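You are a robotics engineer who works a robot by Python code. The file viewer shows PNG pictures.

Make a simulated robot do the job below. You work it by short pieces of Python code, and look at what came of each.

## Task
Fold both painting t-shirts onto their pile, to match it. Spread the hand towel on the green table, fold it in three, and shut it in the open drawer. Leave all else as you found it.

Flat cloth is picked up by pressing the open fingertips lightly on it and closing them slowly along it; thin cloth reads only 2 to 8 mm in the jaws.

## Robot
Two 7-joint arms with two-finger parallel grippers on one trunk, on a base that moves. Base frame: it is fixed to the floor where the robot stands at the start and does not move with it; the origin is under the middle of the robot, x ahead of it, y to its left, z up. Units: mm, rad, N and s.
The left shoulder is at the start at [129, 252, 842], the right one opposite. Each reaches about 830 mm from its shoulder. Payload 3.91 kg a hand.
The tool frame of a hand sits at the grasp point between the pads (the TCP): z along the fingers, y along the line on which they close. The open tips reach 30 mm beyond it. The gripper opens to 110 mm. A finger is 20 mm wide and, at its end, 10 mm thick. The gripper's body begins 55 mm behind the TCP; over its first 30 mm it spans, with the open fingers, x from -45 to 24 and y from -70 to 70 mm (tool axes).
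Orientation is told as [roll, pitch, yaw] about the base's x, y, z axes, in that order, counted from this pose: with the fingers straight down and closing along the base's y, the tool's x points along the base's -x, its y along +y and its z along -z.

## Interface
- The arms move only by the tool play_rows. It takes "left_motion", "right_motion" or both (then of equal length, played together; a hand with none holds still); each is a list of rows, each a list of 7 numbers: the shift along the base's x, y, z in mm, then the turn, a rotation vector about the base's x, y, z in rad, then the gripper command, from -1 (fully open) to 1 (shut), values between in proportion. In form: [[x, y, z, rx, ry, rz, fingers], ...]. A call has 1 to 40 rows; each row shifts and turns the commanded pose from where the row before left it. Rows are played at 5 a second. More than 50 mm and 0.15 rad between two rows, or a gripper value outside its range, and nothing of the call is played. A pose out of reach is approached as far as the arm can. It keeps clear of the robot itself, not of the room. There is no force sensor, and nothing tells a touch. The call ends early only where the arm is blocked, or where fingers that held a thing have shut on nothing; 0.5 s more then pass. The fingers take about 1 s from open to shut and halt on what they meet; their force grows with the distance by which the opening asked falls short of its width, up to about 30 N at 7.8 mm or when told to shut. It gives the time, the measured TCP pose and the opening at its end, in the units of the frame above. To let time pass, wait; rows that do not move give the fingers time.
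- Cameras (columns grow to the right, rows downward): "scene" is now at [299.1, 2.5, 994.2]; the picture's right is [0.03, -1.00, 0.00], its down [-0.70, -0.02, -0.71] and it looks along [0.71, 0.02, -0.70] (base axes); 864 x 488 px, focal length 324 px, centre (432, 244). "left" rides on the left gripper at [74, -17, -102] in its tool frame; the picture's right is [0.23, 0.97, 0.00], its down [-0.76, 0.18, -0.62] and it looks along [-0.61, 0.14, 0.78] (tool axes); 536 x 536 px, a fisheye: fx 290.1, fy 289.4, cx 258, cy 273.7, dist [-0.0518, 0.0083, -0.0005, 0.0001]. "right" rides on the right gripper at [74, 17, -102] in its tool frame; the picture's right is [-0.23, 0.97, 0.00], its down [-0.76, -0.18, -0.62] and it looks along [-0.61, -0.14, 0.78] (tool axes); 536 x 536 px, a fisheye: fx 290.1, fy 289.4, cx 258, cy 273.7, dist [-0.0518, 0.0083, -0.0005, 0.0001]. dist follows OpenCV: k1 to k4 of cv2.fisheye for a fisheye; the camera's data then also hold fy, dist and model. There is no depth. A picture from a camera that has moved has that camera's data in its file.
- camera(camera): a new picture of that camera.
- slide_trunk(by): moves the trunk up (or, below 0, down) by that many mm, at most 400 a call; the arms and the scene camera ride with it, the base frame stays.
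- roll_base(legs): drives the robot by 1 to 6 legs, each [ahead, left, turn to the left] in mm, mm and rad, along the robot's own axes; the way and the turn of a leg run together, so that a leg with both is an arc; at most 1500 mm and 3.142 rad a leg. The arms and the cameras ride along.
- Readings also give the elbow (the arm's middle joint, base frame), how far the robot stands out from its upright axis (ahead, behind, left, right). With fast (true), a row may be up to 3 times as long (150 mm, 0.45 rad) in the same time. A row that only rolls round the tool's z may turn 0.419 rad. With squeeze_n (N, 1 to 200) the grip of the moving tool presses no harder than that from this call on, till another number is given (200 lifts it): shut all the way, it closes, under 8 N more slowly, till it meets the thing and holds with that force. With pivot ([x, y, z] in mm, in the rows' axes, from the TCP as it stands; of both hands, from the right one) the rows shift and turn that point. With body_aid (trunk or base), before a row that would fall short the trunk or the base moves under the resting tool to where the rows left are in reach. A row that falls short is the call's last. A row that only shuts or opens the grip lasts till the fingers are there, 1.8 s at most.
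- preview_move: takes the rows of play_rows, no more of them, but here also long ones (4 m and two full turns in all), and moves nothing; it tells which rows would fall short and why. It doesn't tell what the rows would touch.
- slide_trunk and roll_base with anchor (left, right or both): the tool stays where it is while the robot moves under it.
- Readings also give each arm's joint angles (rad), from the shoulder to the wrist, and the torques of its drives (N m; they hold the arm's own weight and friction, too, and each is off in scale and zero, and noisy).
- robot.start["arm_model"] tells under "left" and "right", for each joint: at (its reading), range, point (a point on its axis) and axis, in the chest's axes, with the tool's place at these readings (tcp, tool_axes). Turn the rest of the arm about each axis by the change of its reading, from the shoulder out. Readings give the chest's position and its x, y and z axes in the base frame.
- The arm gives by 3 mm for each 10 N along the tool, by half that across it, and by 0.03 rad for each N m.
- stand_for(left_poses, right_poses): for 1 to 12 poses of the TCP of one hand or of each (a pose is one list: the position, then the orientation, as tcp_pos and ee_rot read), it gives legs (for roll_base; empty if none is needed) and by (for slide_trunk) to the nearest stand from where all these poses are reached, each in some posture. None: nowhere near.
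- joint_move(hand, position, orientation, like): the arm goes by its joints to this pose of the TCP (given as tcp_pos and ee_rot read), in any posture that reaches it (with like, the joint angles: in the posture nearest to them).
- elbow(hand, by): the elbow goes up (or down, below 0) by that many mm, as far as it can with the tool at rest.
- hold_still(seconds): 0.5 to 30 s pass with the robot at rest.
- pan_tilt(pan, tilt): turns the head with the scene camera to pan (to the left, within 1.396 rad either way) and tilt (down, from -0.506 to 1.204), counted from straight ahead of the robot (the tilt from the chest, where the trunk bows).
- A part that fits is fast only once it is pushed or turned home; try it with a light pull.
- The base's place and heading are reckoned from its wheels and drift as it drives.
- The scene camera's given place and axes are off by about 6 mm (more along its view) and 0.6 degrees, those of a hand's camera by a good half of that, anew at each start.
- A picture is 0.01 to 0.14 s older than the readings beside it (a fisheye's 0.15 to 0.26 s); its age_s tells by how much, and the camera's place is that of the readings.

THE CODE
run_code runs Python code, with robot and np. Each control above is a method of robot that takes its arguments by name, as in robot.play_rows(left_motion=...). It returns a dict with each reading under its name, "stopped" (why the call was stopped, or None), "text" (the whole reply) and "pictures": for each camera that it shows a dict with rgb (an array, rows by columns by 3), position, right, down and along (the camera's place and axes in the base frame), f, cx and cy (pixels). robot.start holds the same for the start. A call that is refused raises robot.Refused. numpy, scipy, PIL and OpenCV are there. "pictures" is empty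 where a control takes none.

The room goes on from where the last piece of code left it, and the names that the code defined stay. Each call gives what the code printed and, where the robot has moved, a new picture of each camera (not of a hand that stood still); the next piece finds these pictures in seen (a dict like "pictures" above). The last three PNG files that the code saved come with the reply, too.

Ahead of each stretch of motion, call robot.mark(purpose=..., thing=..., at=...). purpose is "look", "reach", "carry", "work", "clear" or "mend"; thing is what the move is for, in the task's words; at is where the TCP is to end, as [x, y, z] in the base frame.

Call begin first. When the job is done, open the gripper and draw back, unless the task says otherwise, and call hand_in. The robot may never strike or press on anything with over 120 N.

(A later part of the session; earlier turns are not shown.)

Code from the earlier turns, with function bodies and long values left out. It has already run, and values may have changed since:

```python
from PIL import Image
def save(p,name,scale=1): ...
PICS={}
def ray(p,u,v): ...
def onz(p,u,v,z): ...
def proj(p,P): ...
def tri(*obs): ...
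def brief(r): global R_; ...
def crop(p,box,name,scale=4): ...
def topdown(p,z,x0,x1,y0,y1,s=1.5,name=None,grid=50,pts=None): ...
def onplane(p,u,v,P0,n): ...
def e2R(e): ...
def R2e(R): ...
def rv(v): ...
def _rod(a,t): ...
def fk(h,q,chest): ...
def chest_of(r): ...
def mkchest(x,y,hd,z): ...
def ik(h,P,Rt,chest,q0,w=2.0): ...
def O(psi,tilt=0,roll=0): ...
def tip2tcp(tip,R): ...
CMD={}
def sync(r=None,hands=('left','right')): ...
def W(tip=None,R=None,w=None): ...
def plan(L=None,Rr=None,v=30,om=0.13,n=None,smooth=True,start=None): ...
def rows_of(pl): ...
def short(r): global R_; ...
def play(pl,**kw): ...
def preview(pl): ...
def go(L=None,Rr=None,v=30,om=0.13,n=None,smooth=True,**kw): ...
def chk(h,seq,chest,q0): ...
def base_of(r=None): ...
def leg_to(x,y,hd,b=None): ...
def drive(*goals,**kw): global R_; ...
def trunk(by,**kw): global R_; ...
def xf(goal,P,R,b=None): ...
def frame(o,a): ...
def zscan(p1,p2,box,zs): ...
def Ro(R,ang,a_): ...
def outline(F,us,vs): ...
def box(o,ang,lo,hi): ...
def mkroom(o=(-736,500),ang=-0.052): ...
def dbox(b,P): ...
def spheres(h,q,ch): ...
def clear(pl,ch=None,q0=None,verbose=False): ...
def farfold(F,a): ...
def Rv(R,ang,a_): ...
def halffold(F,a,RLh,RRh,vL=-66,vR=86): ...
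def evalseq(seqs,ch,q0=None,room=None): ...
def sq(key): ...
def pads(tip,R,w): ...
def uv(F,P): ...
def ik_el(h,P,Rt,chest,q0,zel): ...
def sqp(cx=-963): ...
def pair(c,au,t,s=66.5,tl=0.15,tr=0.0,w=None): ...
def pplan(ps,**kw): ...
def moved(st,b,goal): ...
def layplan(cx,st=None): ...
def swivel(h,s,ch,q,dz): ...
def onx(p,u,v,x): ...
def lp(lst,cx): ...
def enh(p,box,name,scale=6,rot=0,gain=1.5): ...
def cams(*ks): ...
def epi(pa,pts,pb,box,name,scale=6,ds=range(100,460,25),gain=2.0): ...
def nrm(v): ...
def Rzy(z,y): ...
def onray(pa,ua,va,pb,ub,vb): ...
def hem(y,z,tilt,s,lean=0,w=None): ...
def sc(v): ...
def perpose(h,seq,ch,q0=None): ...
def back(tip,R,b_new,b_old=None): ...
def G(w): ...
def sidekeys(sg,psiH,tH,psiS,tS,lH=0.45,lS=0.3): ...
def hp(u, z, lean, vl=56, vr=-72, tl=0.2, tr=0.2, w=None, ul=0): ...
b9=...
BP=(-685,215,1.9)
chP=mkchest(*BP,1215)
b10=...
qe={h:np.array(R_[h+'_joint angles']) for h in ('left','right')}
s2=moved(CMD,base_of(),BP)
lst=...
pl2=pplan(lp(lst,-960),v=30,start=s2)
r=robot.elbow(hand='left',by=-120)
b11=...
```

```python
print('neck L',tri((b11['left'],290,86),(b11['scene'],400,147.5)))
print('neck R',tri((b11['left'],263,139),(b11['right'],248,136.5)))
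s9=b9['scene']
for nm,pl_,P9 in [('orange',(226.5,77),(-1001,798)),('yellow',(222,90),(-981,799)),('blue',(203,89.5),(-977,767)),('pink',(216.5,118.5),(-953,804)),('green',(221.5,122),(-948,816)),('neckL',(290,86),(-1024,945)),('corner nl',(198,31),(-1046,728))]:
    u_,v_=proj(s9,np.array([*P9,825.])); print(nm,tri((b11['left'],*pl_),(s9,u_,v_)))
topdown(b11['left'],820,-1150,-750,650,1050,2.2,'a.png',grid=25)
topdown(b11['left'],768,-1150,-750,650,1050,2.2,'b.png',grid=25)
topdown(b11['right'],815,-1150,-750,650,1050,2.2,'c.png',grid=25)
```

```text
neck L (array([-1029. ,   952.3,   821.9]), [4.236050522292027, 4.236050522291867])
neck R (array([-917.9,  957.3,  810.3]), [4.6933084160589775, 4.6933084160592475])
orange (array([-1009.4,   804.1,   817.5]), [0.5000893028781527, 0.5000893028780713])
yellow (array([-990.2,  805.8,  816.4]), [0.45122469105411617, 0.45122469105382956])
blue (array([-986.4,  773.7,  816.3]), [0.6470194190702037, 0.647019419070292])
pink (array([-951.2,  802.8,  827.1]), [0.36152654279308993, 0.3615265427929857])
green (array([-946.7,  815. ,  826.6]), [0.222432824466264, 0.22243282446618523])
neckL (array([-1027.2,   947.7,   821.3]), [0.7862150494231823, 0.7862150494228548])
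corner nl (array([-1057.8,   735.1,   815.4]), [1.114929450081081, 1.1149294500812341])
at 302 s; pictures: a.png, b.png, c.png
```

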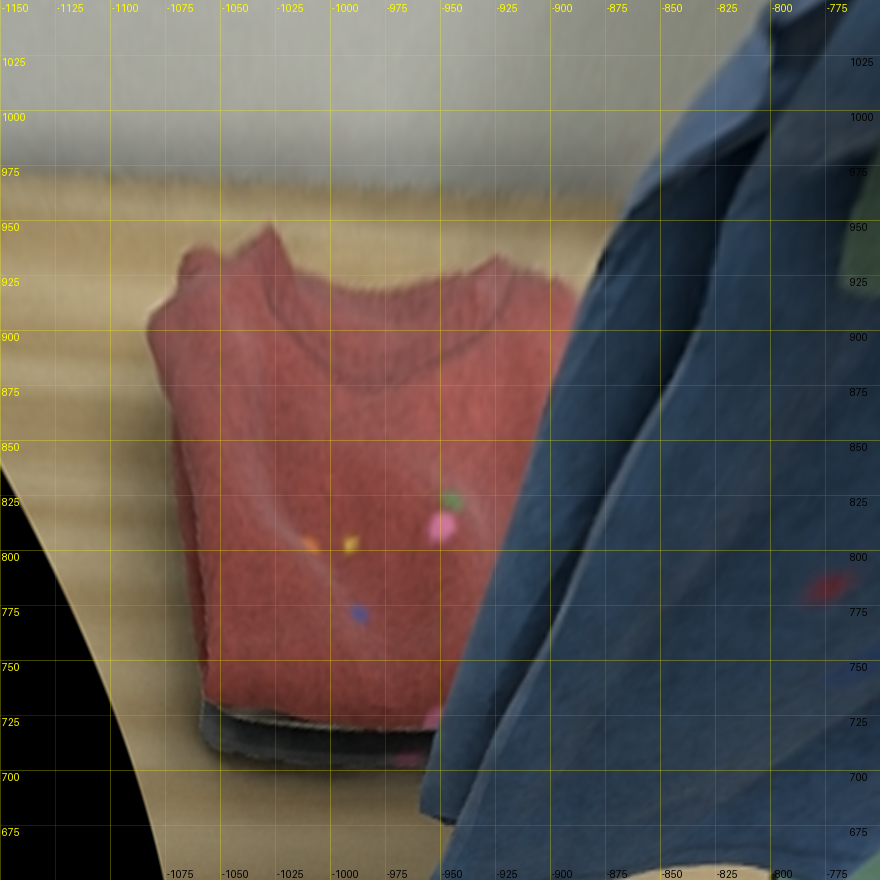

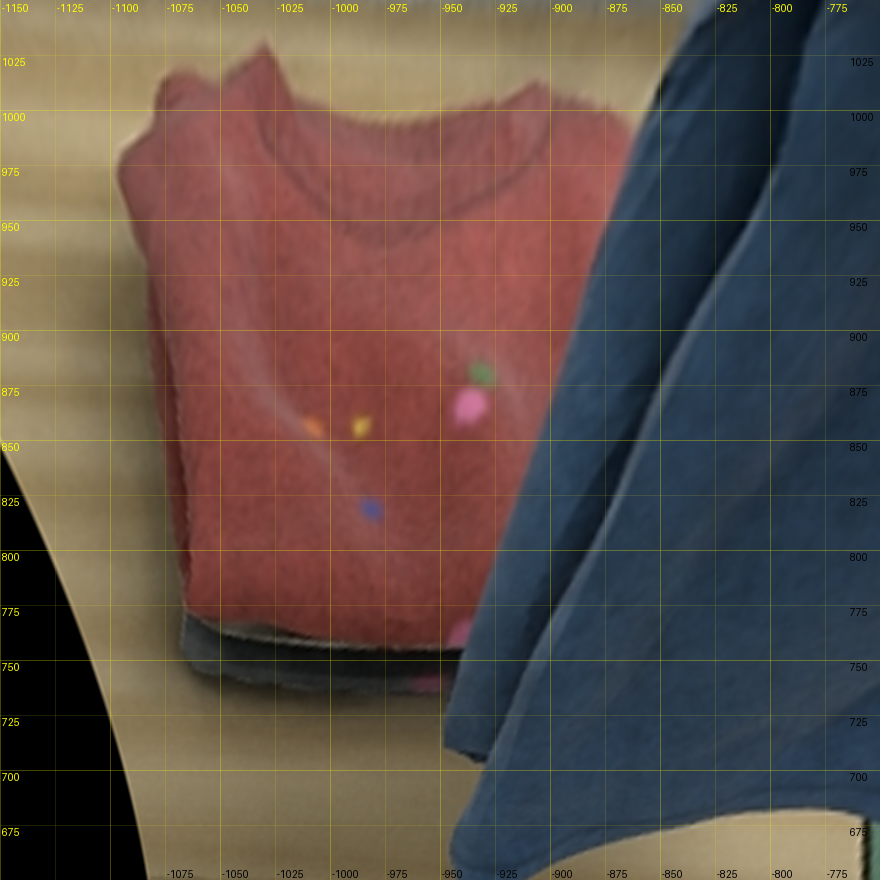

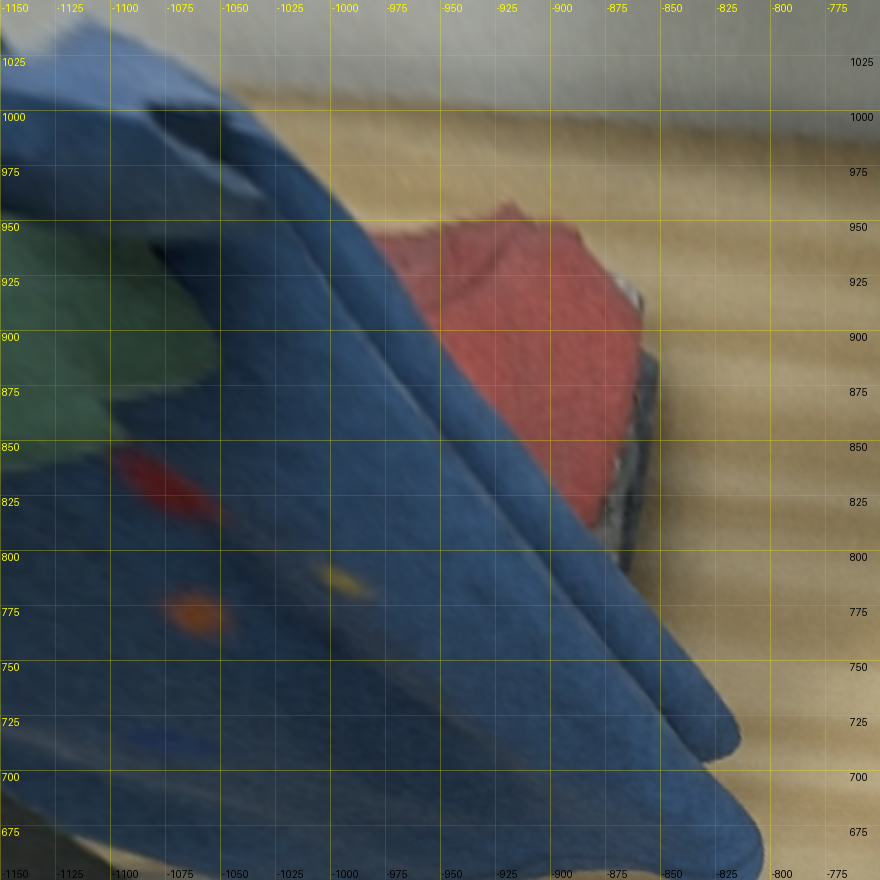

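```python
def p9(x,y): return (s9,*proj(s9,np.array([x,y,825.])))
print('sh L',tri((b11['left'],287,49),(b11['scene'],373,155.5)),tri((b11['left'],287,49),p9(-1074,902)))
print('sh R',tri((b11['right'],266,112),p9(-853,893)))
print('hem corner L',tri((b11['left'],294,64),(b11['scene'],386,147.5)))
print('hem corner R',tri((b11['right'],251.5,123),p9(-883,928)))
print('grey sh R',tri((b11['right'],261.5,110.5),p9(-848,908)))
print('black sh R',tri((b11['right'],275,109.5),p9(-833,880)))
print([k for k in PICS])
for k in ('Q3','Bl'):
    v=PICS[k]; print(k,{n:np.round(v[n]['position']) for n in v} if 'scene' in v else np.round(v['position']))
v=PICS['Q3']; Image.fromarray(np.hstack([v['left']['rgb'],v['right']['rgb']])).save('a.png'); Image.fromarray(v['scene']['rgb']).save('b.png')
```

```text
sh L (array([-1087.2,   911.8,   814.5]), [3.096392532536017, 3.0963925325357713]) (array([-1086.1,   910.9,   813.4]), [1.399078207643749, 1.3990782076439146])
sh R (array([-854.7,  895. ,  823. ]), [0.15543233506183565, 0.15543233506171686])
hem corner L (array([-1070.7,   955.5,   809.1]), [3.675013374832146, 3.675013374831919])
hem corner R (array([-875.9,  919.8,  833.3]), [0.060474376272648546, 0.06047437627226798])
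grey sh R (array([-864. ,  927.2,  804.6]), [0.0739842765680494, 0.07398427656795876])
black sh R (array([-867. ,  920. ,  781.1]), [0.9807823499001629, 0.9807823498996174])
['r1', 'l1', 'A', 'B', 'D', 'E', 'P1', 'Q3', 'Bl', 'Bf', 'b0', 'b1', 'b2', 'b3', 'b4', 'b5', 'b6', 'b7', 'b8', 'b9', 'b10', 'b11']
Q3 {'scene': array([-742.,  361., 1378.]), 'left': array([-1106.,   627.,   969.]), 'right': array([-797.,  624.,  975.])}
Bl {'scene': array([-160.,  319., 1378.]), 'right': array([191., 573., 989.]), 'left': array([-283.,  572.,  977.])}
at 302 s; pictures: a.png, b.png
```

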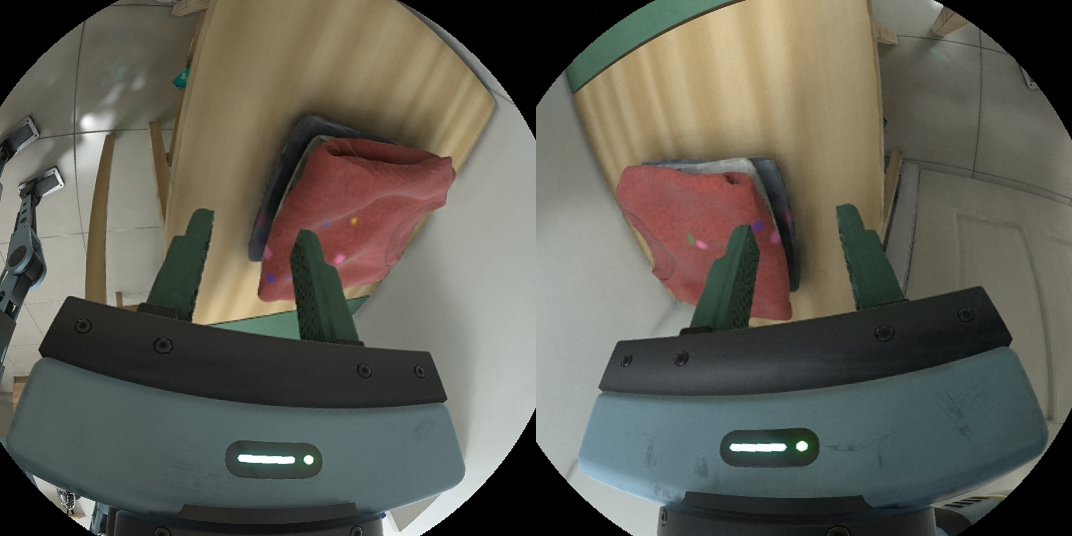

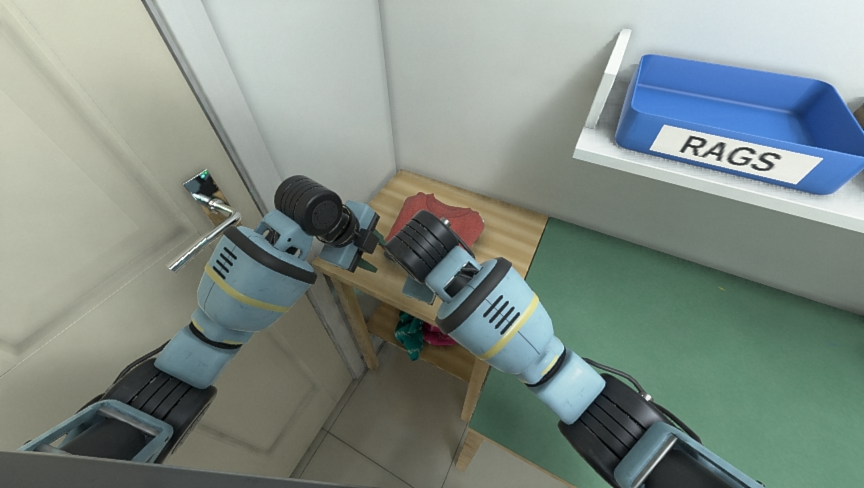

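```python
v=PICS['P1']; print({n:np.round(v[n]['position']) for n in v})
cands={k:(PICS[k]['scene'] if 'scene' in PICS[k] else PICS[k]) for k in ('A','B','D','E','P1')}
ims=[]
for k,s_ in cands.items():
    print(k,np.round(s_['position']),np.round(proj(s_,np.array([-960,850,795.]))))
for k in ('Q','Q2'):
    v=globals()[k]
    if isinstance(v,dict): print(k,{n:np.round(v[n]['position']) for n in v})
topdown(cands['P1'],795,-1150,-750,650,1050,2.2,'a.png',grid=25)
topdown(PICS['Q3']['scene'],815,-1150,-750,650,1050,2.2,'b.png',grid=25)
a_=topdown(PICS['Q3']['left'],815,-1150,-750,650,1050,2.2,'c.png',grid=25)
```

```text
{'scene': array([-612.,  402., 1260.]), 'right': array([-666.,  779.,  964.]), 'left': array([-704.,  478.,  944.])}
A [-202.   -9. 1405.] [262. 248.]
B [-506.  276. 1377.] [262. 221.]
D [-506.  276. 1377.] [262. 221.]
E [-499.  419. 1260.] [209. 229.]
P1 [-612.  402. 1260.] [292. 215.]
Q {'scene': array([-742.,  361., 1378.]), 'left': array([-1057.,   626.,  1070.]), 'right': array([-748.,  623., 1074.])}
Q2 {'scene': array([-741.,  361., 1378.]), 'left': array([-1118.,   724.,   929.]), 'right': array([-808.,  721.,  934.])}
at 302 s; pictures: a.png, b.png, c.png
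```

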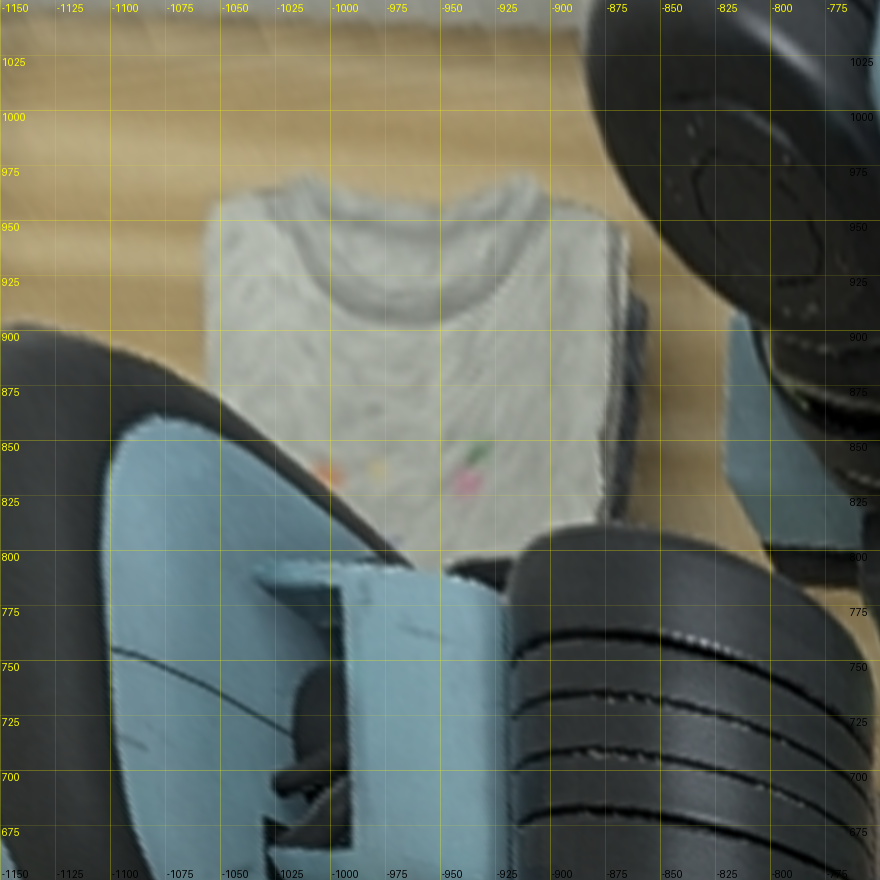

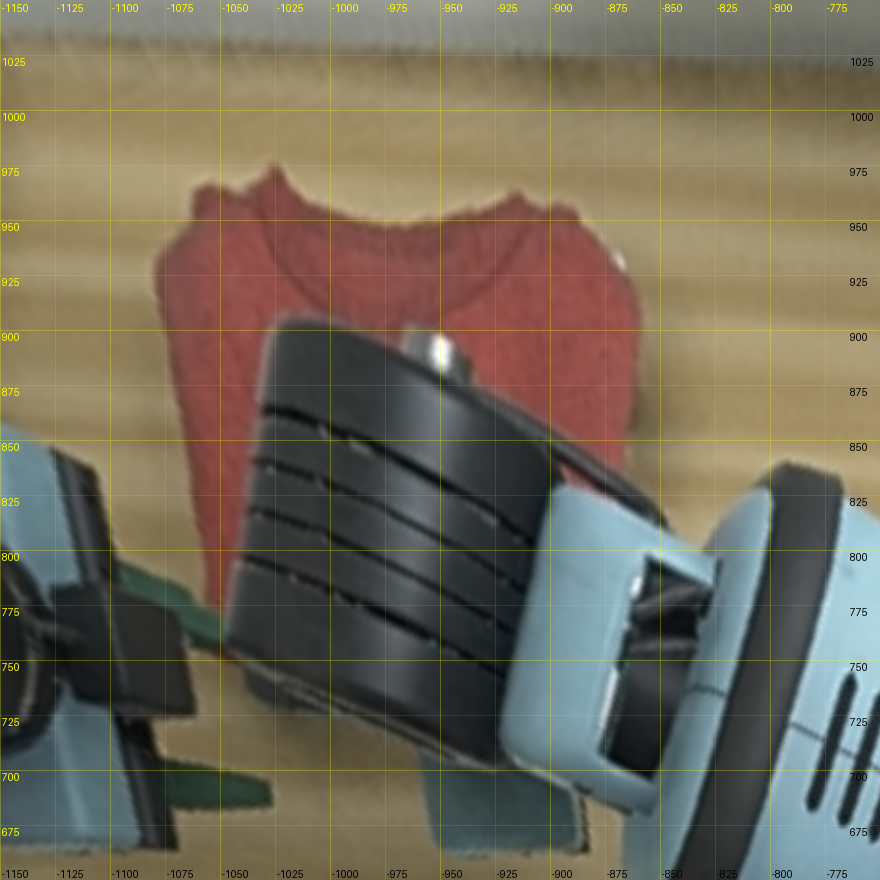

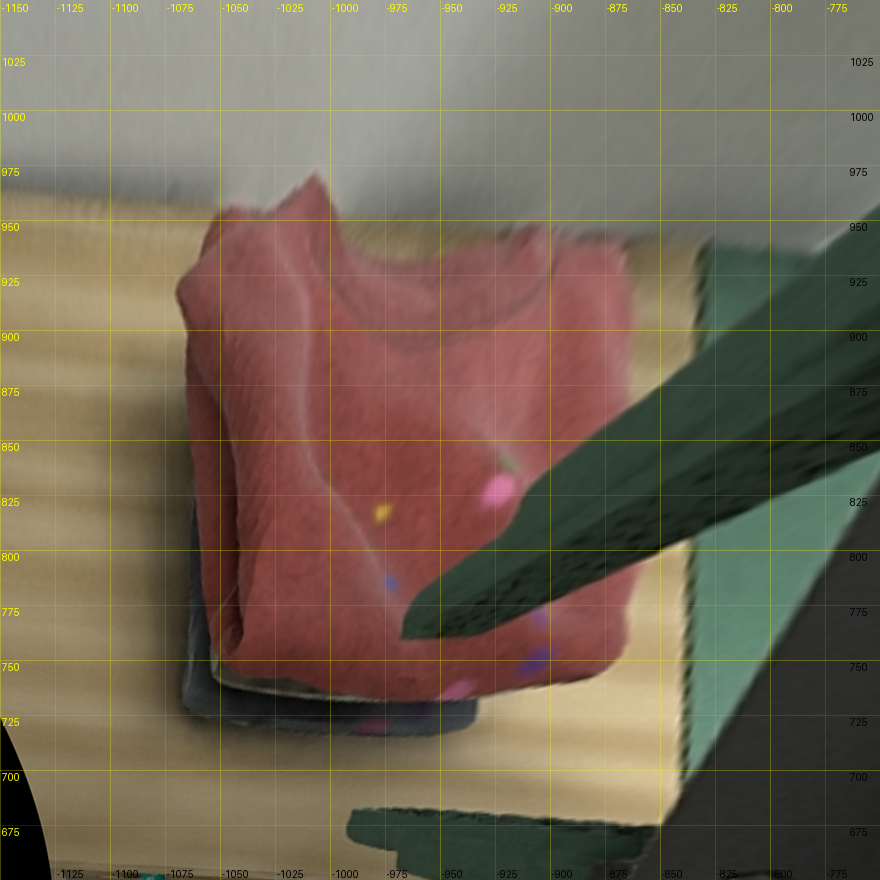

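```python
print('collar half corner L',onz(b11['left'],134,112,865),'R',onz(b11['right'],380,118,860), 'tips',R_['left_tcp_pos'])
ap2=-np.pi/2-0.03
def lp2(lst,w=None): return [pair([-970+(y-770)*0.03,y,z],ap2,t,s=65.5,tr=0.08,w=w) for y,z,t in lst]
lstA=[(790,1056,0.98),(948,1050,1.1)]
lstB=[(952,1020,1.08),(932,999,1.02),(896,978,.92),(858,942,.8),(821,903,.65),(790,866,.5),(769,846,.45)]
plA=pplan(lp2(lstA+lstB),v=[26,26,15,15,18,20,20,20,16]); clear(plA); rr=preview(plA)
```

```text
collar half corner L [-964.4  658.2  865. ] R [-800.  695.  860.] tips [-944.1, 623.6, 1044.3]
left ik err 0.0 end q [1.06, 0.27, -0.56, 1.29, 0.69, -1.37, -1.51] elbow [-1092.   374.   988.] {'lwall': (34, 'elbow', 5), 'handle': (35, 'elbow', 7)}
right ik err 0.0 end q [1.47, 0.02, -1.46, 1.18, 0.7, -1.4, -0.03] elbow [-588.  615. 1077.] {'shelf': (37, 'fore', 14)}
arm-arm (69, 'body', 'body', 2)
preview(33 rows): every row is in reach
at 303 s; pictures: scene
```

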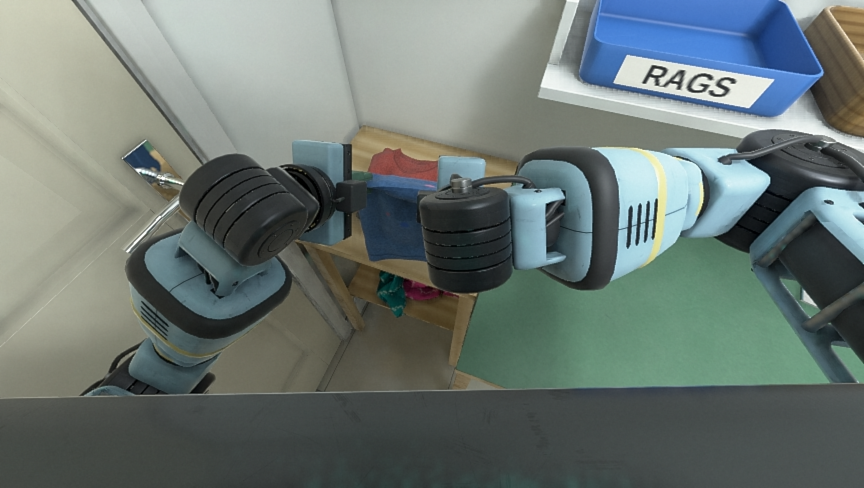

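```python
pl=pplan(lp2(lstA),v=[24,24]); 
robot.mark(purpose='carry',thing='folded blue painting t-shirt onto its pile',at=[-905,756,873])
play(pl)
b12=PICS['b12']=cams()
pl=pplan(lp2(lstB),v=[15,15,18,20,20,20,16]); clear(pl)
```

```text
t=306.5
  left tip [-1029.7   950.4  1049.6] open 7.6 err [ 0.5  0.4 -0.4] rot 0.004 elbow [-1058.   457.  1078.] q [1.4, 0.09, -0.5, 0.91, 0.72, -0.8, -1.73]
  right tip [-898.2  946.5 1049.9] open 6.9 err [ 0.9  0.5 -0.1] rot 0.004 elbow [-601.  636. 1168.] q [1.75, 0.01, -1.53, 0.97, 0.35, -1.25, -0.08] 
  base [-694.6, 215.2, 1.898] chest [-701.4, 234.1, 1216.9] left joints allow a turn about the tool's z of: [1.571, -3.316] right joints allow a turn about the tool's z of: [3.665, -3.316]
left ik err 0.0 end q [1.07, 0.29, -0.59, 1.29, 0.71, -1.35, -1.49] elbow [-1097.   374.   991.] {'lwall': (36, 'cam', 0), 'handle': (41, 'fore', 18)}
right ik err 0.0 end q [1.45, 0.02, -1.45, 1.18, 0.68, -1.4, -0.04] elbow [-588.  614. 1075.] {'shelf': (37, 'fore', 0)}
arm-arm (69, 'body', 'body', 0)
at 307 s; pictures: scene, right, left
```

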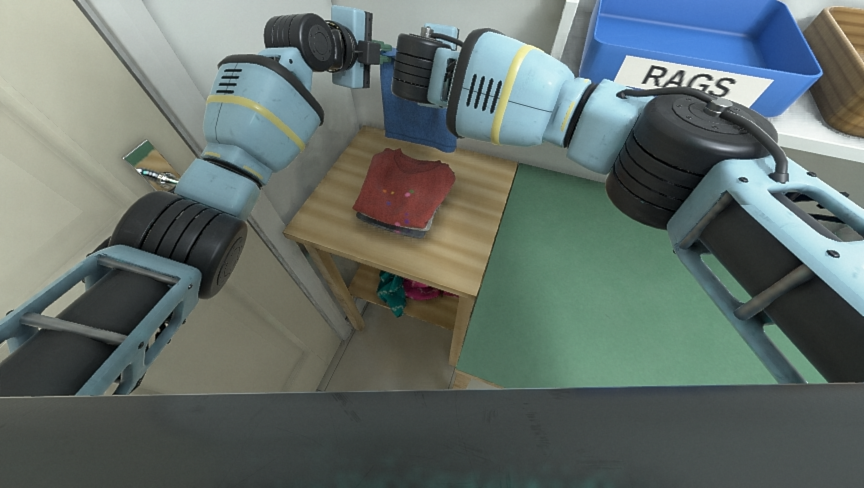

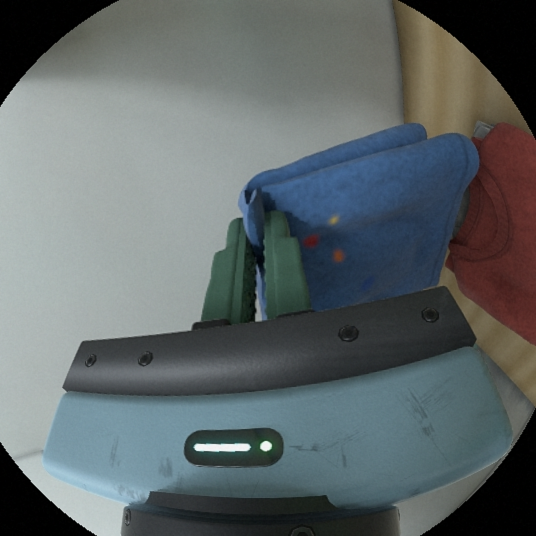

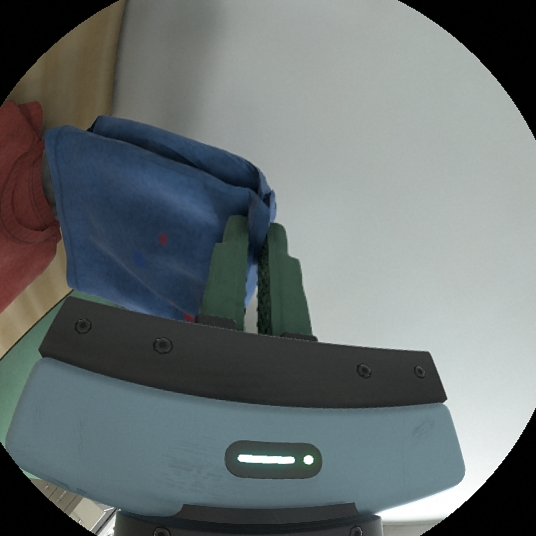

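```python
print('hem L',tri((b12['left'],46,131),(b12['scene'],386,135)))
print('hem R',tri((b12['left'],68,286),(b12['right'],478,150)),tri((b12['scene'],453,152),(b12['right'],478,150)))
print('collar sh',onz(b12['left'],95,122,885),onz(b12['right'],422,127,880))
topdown(b12['scene'],820,-1150,-750,650,1050,2.2,'a.png',grid=25)
enh(b12['scene'],(340,100,480,250),'b.png',6,gain=1.2)
```

```text
hem L (array([-1052. ,   922.4,   878.4]), [3.5979291175720327, 3.5979291175723627])
hem R (array([-885.5,  903.7,  875.4]), [2.567493283103938, 2.567493283103989]) (array([-878. ,  897.7,  898.1]), [0.6124995594821506, 0.612499559482121])
collar sh [-1046.9   962.4   885. ] [-880.2  960.   880. ]
at 307 s; pictures: a.png, b.png
```

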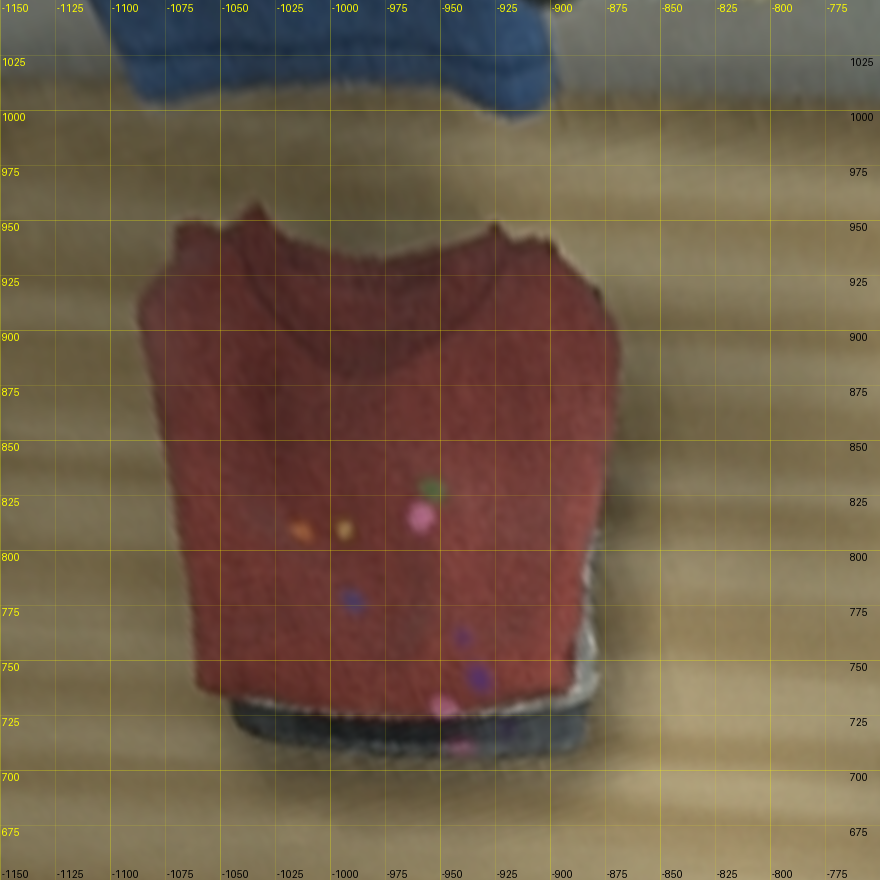

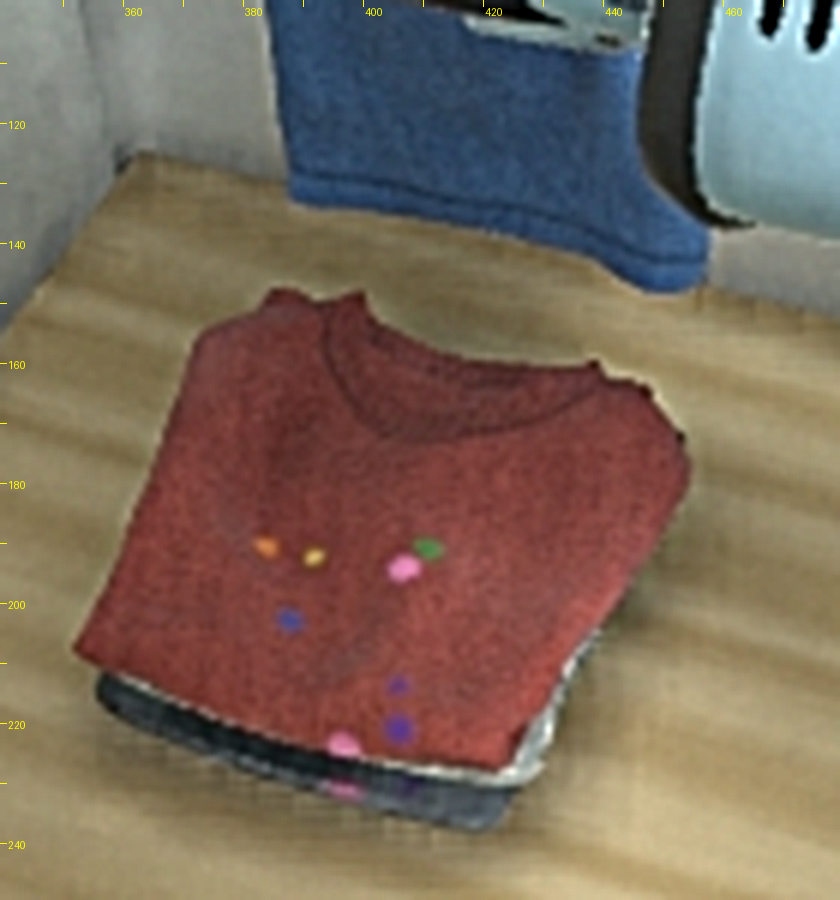

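```python
def lp2(lst,w=None): return [pair([-973+(y-770)*0.02,y,z],ap2,t,s=65.5,tr=0.08,w=w) for y,z,t in lst]
lstB=[(953,1020,1.08),(936,1001,1.03),(897,981,.92),(858,944,.8),(821,904,.65),(792,867,.5),(772,847,.45)]
pl=pplan(lp2(lstB),v=[15,14,18,20,20,20,16]); clear(pl); rr=preview(pl)
if 'every row' in rr['text']:
    robot.mark(purpose='carry',thing='folded blue painting t-shirt onto its pile',at=[-905,758,874])
    play(pl)
    b13=PICS['b13']=cams()
    topdown(b13['left'],835,-1150,-750,650,1050,1.8,'a.png',grid=25)
    topdown(b13['right'],835,-1150,-750,650,1050,1.8,'b.png',grid=25)
    topdown(b13['scene'],835,-1150,-750,650,1050,1.8,'c.png',grid=25)
```

```text
left ik err 0.0 end q [1.08, 0.28, -0.59, 1.27, 0.71, -1.35, -1.5] elbow [-1097.   377.   994.] {'lwall': (31, 'cam', 2), 'handle': (39, 'fore', 18)}
right ik err 0.0 end q [1.46, 0.01, -1.44, 1.15, 0.68, -1.4, -0.05] elbow [-592.  613. 1077.] {'shelf': (38, 'fore', 0)}
arm-arm (69, 'body', 'body', 0)
preview(19 rows): every row is in reach
t=313.1
  left tip [-1038.5   774.2   847. ] open 7.3 err [-0.   0.1 -0. ] rot 0.005 elbow [-1095.   376.   993.] q [1.07, 0.28, -0.58, 1.27, 0.7, -1.35, -1.51]
  right tip [-907.1  770.9  846.9] open 6.9 err [ 0.4  0.8 -0.1] rot 0.003 elbow [-592.  613. 1077.] q [1.46, 0.01, -1.45, 1.15, 0.68, -1.4, -0.05] 
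  base [-694.6, 215.2, 1.898] chest [-701.5, 233.8, 1217.0] left joints allow a turn about the tool's z of: [1.745, -3.491] right joints allow a turn about the tool's z of: [3.491, -3.142]
at 313 s; pictures: scene, right, left, a.png, b.png, c.png
```

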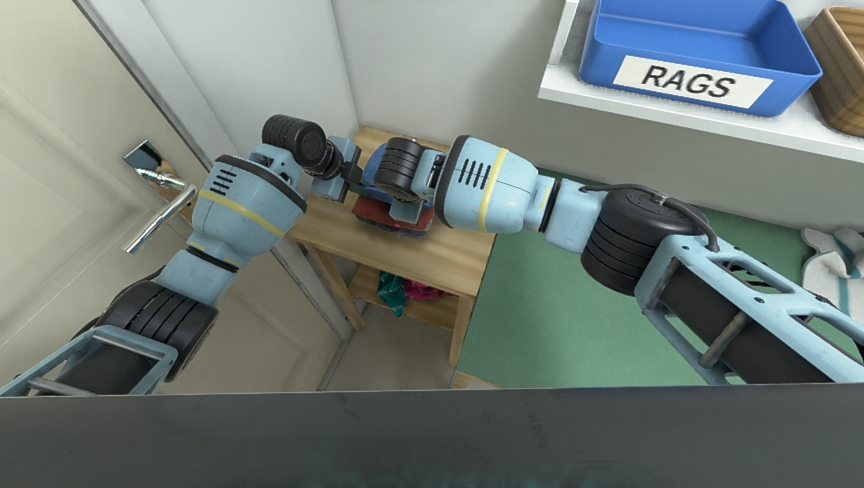

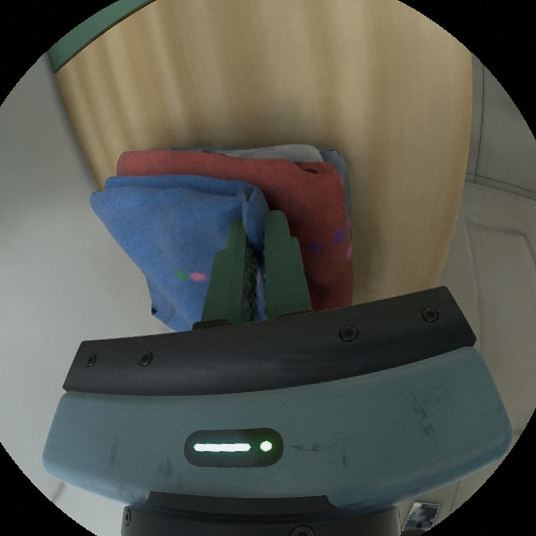

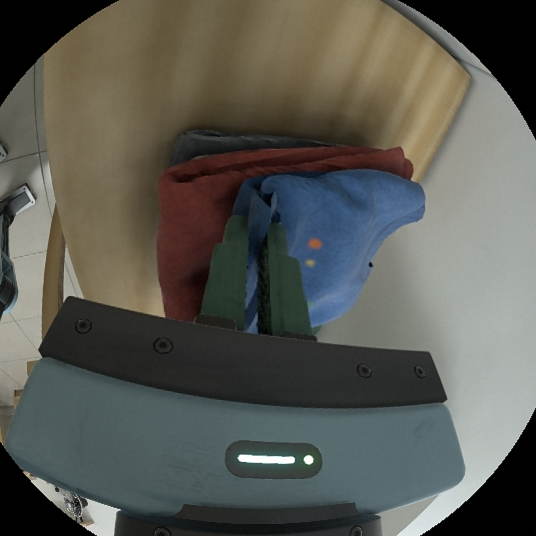

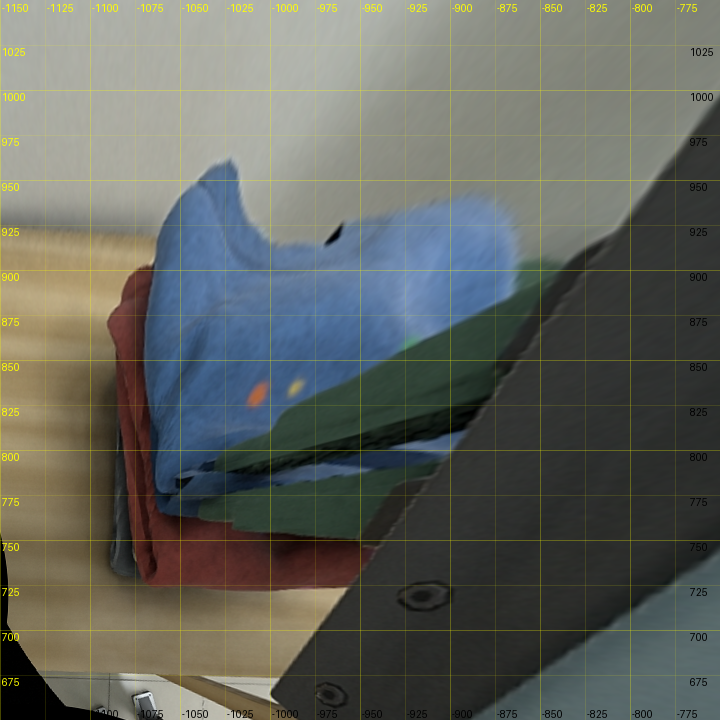

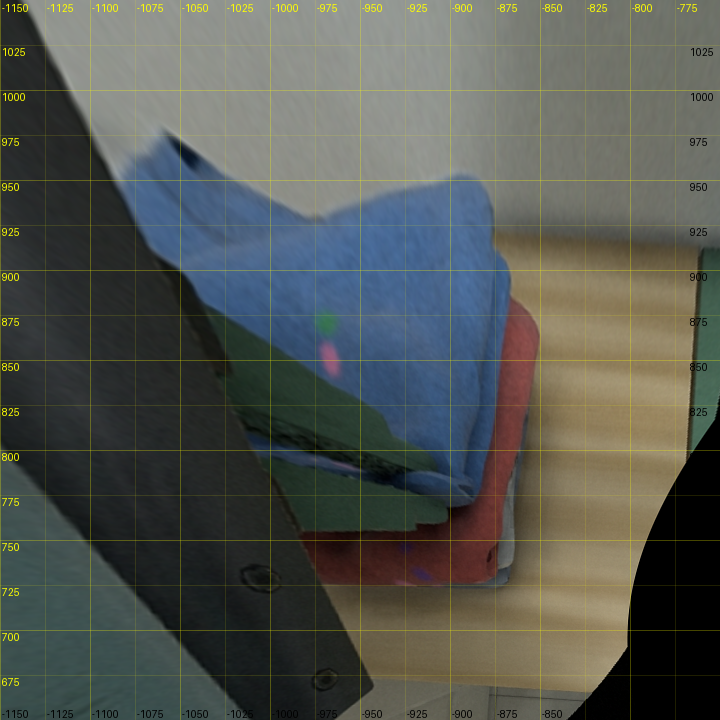

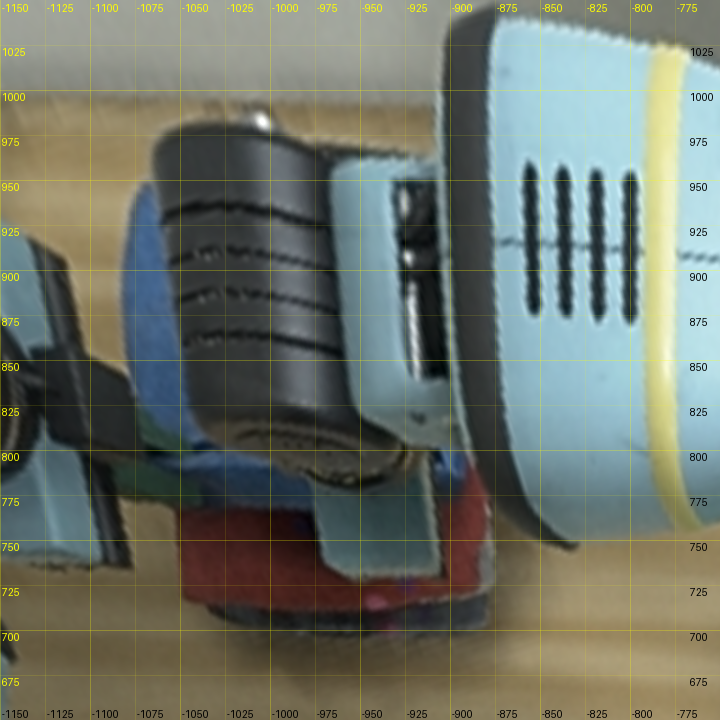

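```python
print('neck L',tri((b13['left'],424,215),(b13['right'],151,311)))
print('green',tri((b13['left'],309,302),(b13['right'],181,275)))
print('right sh',tri((b13['left'],352,305),(b13['right'],91,198)))
enh(b13['left'],(230,130,450,350),'a.png',4,gain=1.4)
enh(b13['right'],(70,130,290,350),'b.png',4,gain=1.4)
```

```text
neck L (array([-1032.3,   949.4,   842.8]), [1.684271647285727, 1.684271647285754])
green (array([-948.1,  844.1,  849.4]), [2.8904874043435487, 2.8904874043433777])
right sh (array([-882.6,  944.3,  833.4]), [0.9560583594967432, 0.9560583594969657])
at 313 s; pictures: a.png, b.png
```

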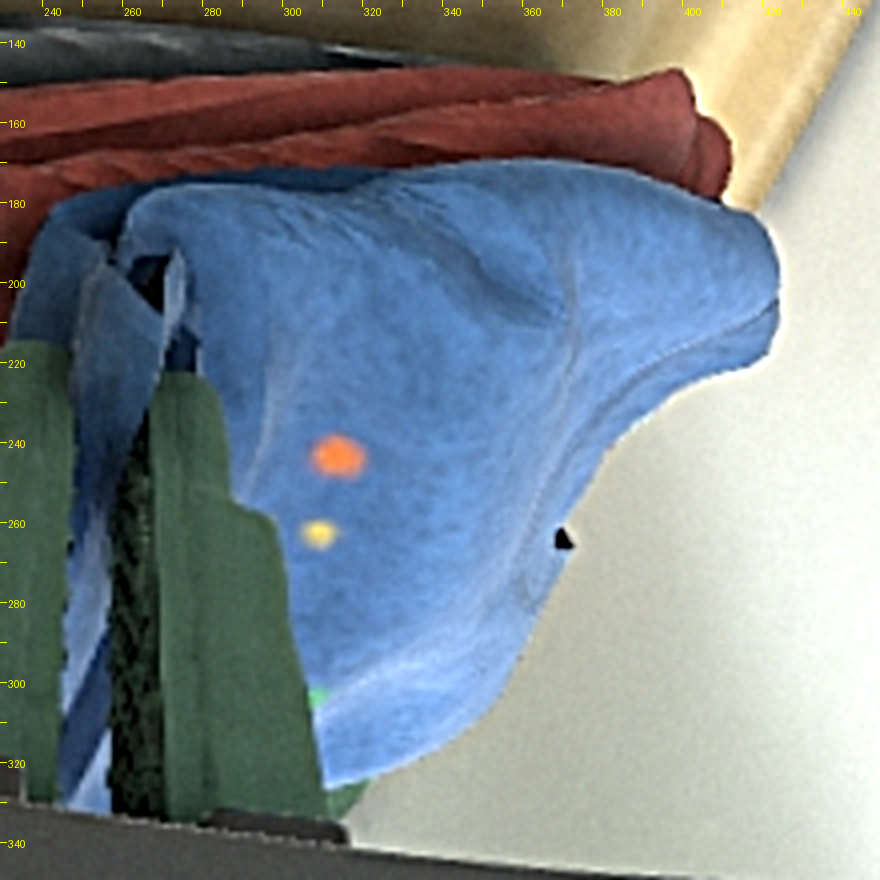

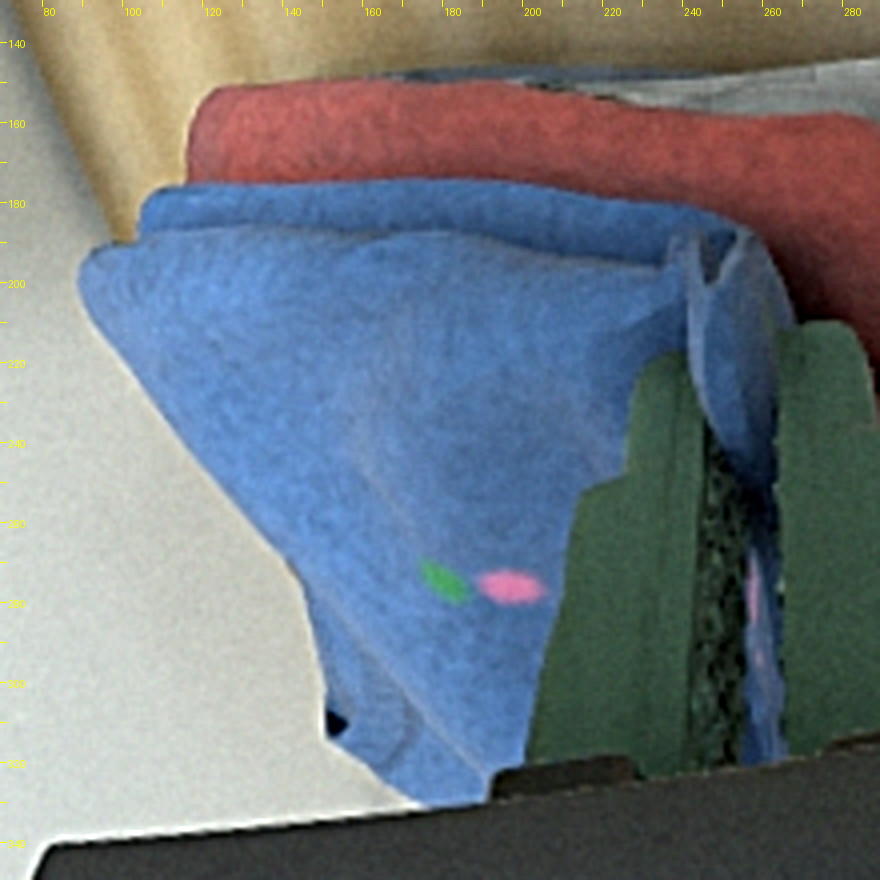

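```python
print('black',tri((b13['left'],370,264),(b13['right'],152,310)))
ps=lp2([(764,845,.45)])+lp2([(763,845,.45),(712,842,.4)],w=24)+lp2([(680,885,.45)],w=40)
pl=pplan(ps,v=[8,30,16,22],n=[None,2,None,None],smooth=False); clear(pl); rr=preview(pl)
if 'every row' in rr['text']:
    robot.mark(purpose='clear',thing='folded blue painting t-shirt: let go on the pile',at=[-905,667,912])
    play(pl)
    b14=PICS['b14']=cams()
    enh(b14['left'],(230,100,480,350),'a.png',4,gain=1.3)
    enh(b14['right'],(40,110,290,360),'b.png',4,gain=1.3)
    topdown(b14['scene'],840,-1150,-750,650,1050,2,'c.png',grid=25)
```

```text
black (array([-988.5,  892.4,  858.4]), [8.595839737307754, 8.595839737307616])
left ik err 0.0 end q [0.89, 0.46, -0.51, 1.75, 0.76, -1.54, -1.35] elbow [-1135.   306.   970.] {'lwall': (25, 'elbow', 10), 'handle': (16, 'cam', 10)}
right ik err 0.0 end q [1.45, 0.02, -1.45, 1.5, 0.67, -1.65, 0.17] elbow [-588.  613. 1074.] {}
arm-arm (69, 'body', 'body', 0)
preview(11 rows): every row is in reach
t=317.0
  left tip [-1040.7   681.8   884.3] open 39.6 err [-0.3 -0.2 -0.7] rot 0.006 elbow [-1133.   307.   968.] q [0.89, 0.45, -0.5, 1.76, 0.74, -1.55, -1.35]
  right tip [-909.1  678.2  885. ] open 39.9 err [ 0.3  0.1 -0. ] rot 0.003 elbow [-587.  615. 1075.] q [1.46, 0.02, -1.46, 1.5, 0.68, -1.64, 0.17] 
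  base [-694.6, 215.1, 1.898] chest [-701.7, 233.9, 1215.9] left joints allow a turn about the tool's z of: [1.92, -3.142] right joints allow a turn about the tool's z of: [3.142, -3.491]
at 317 s; pictures: scene, right, left, a.png, b.png, c.png
```

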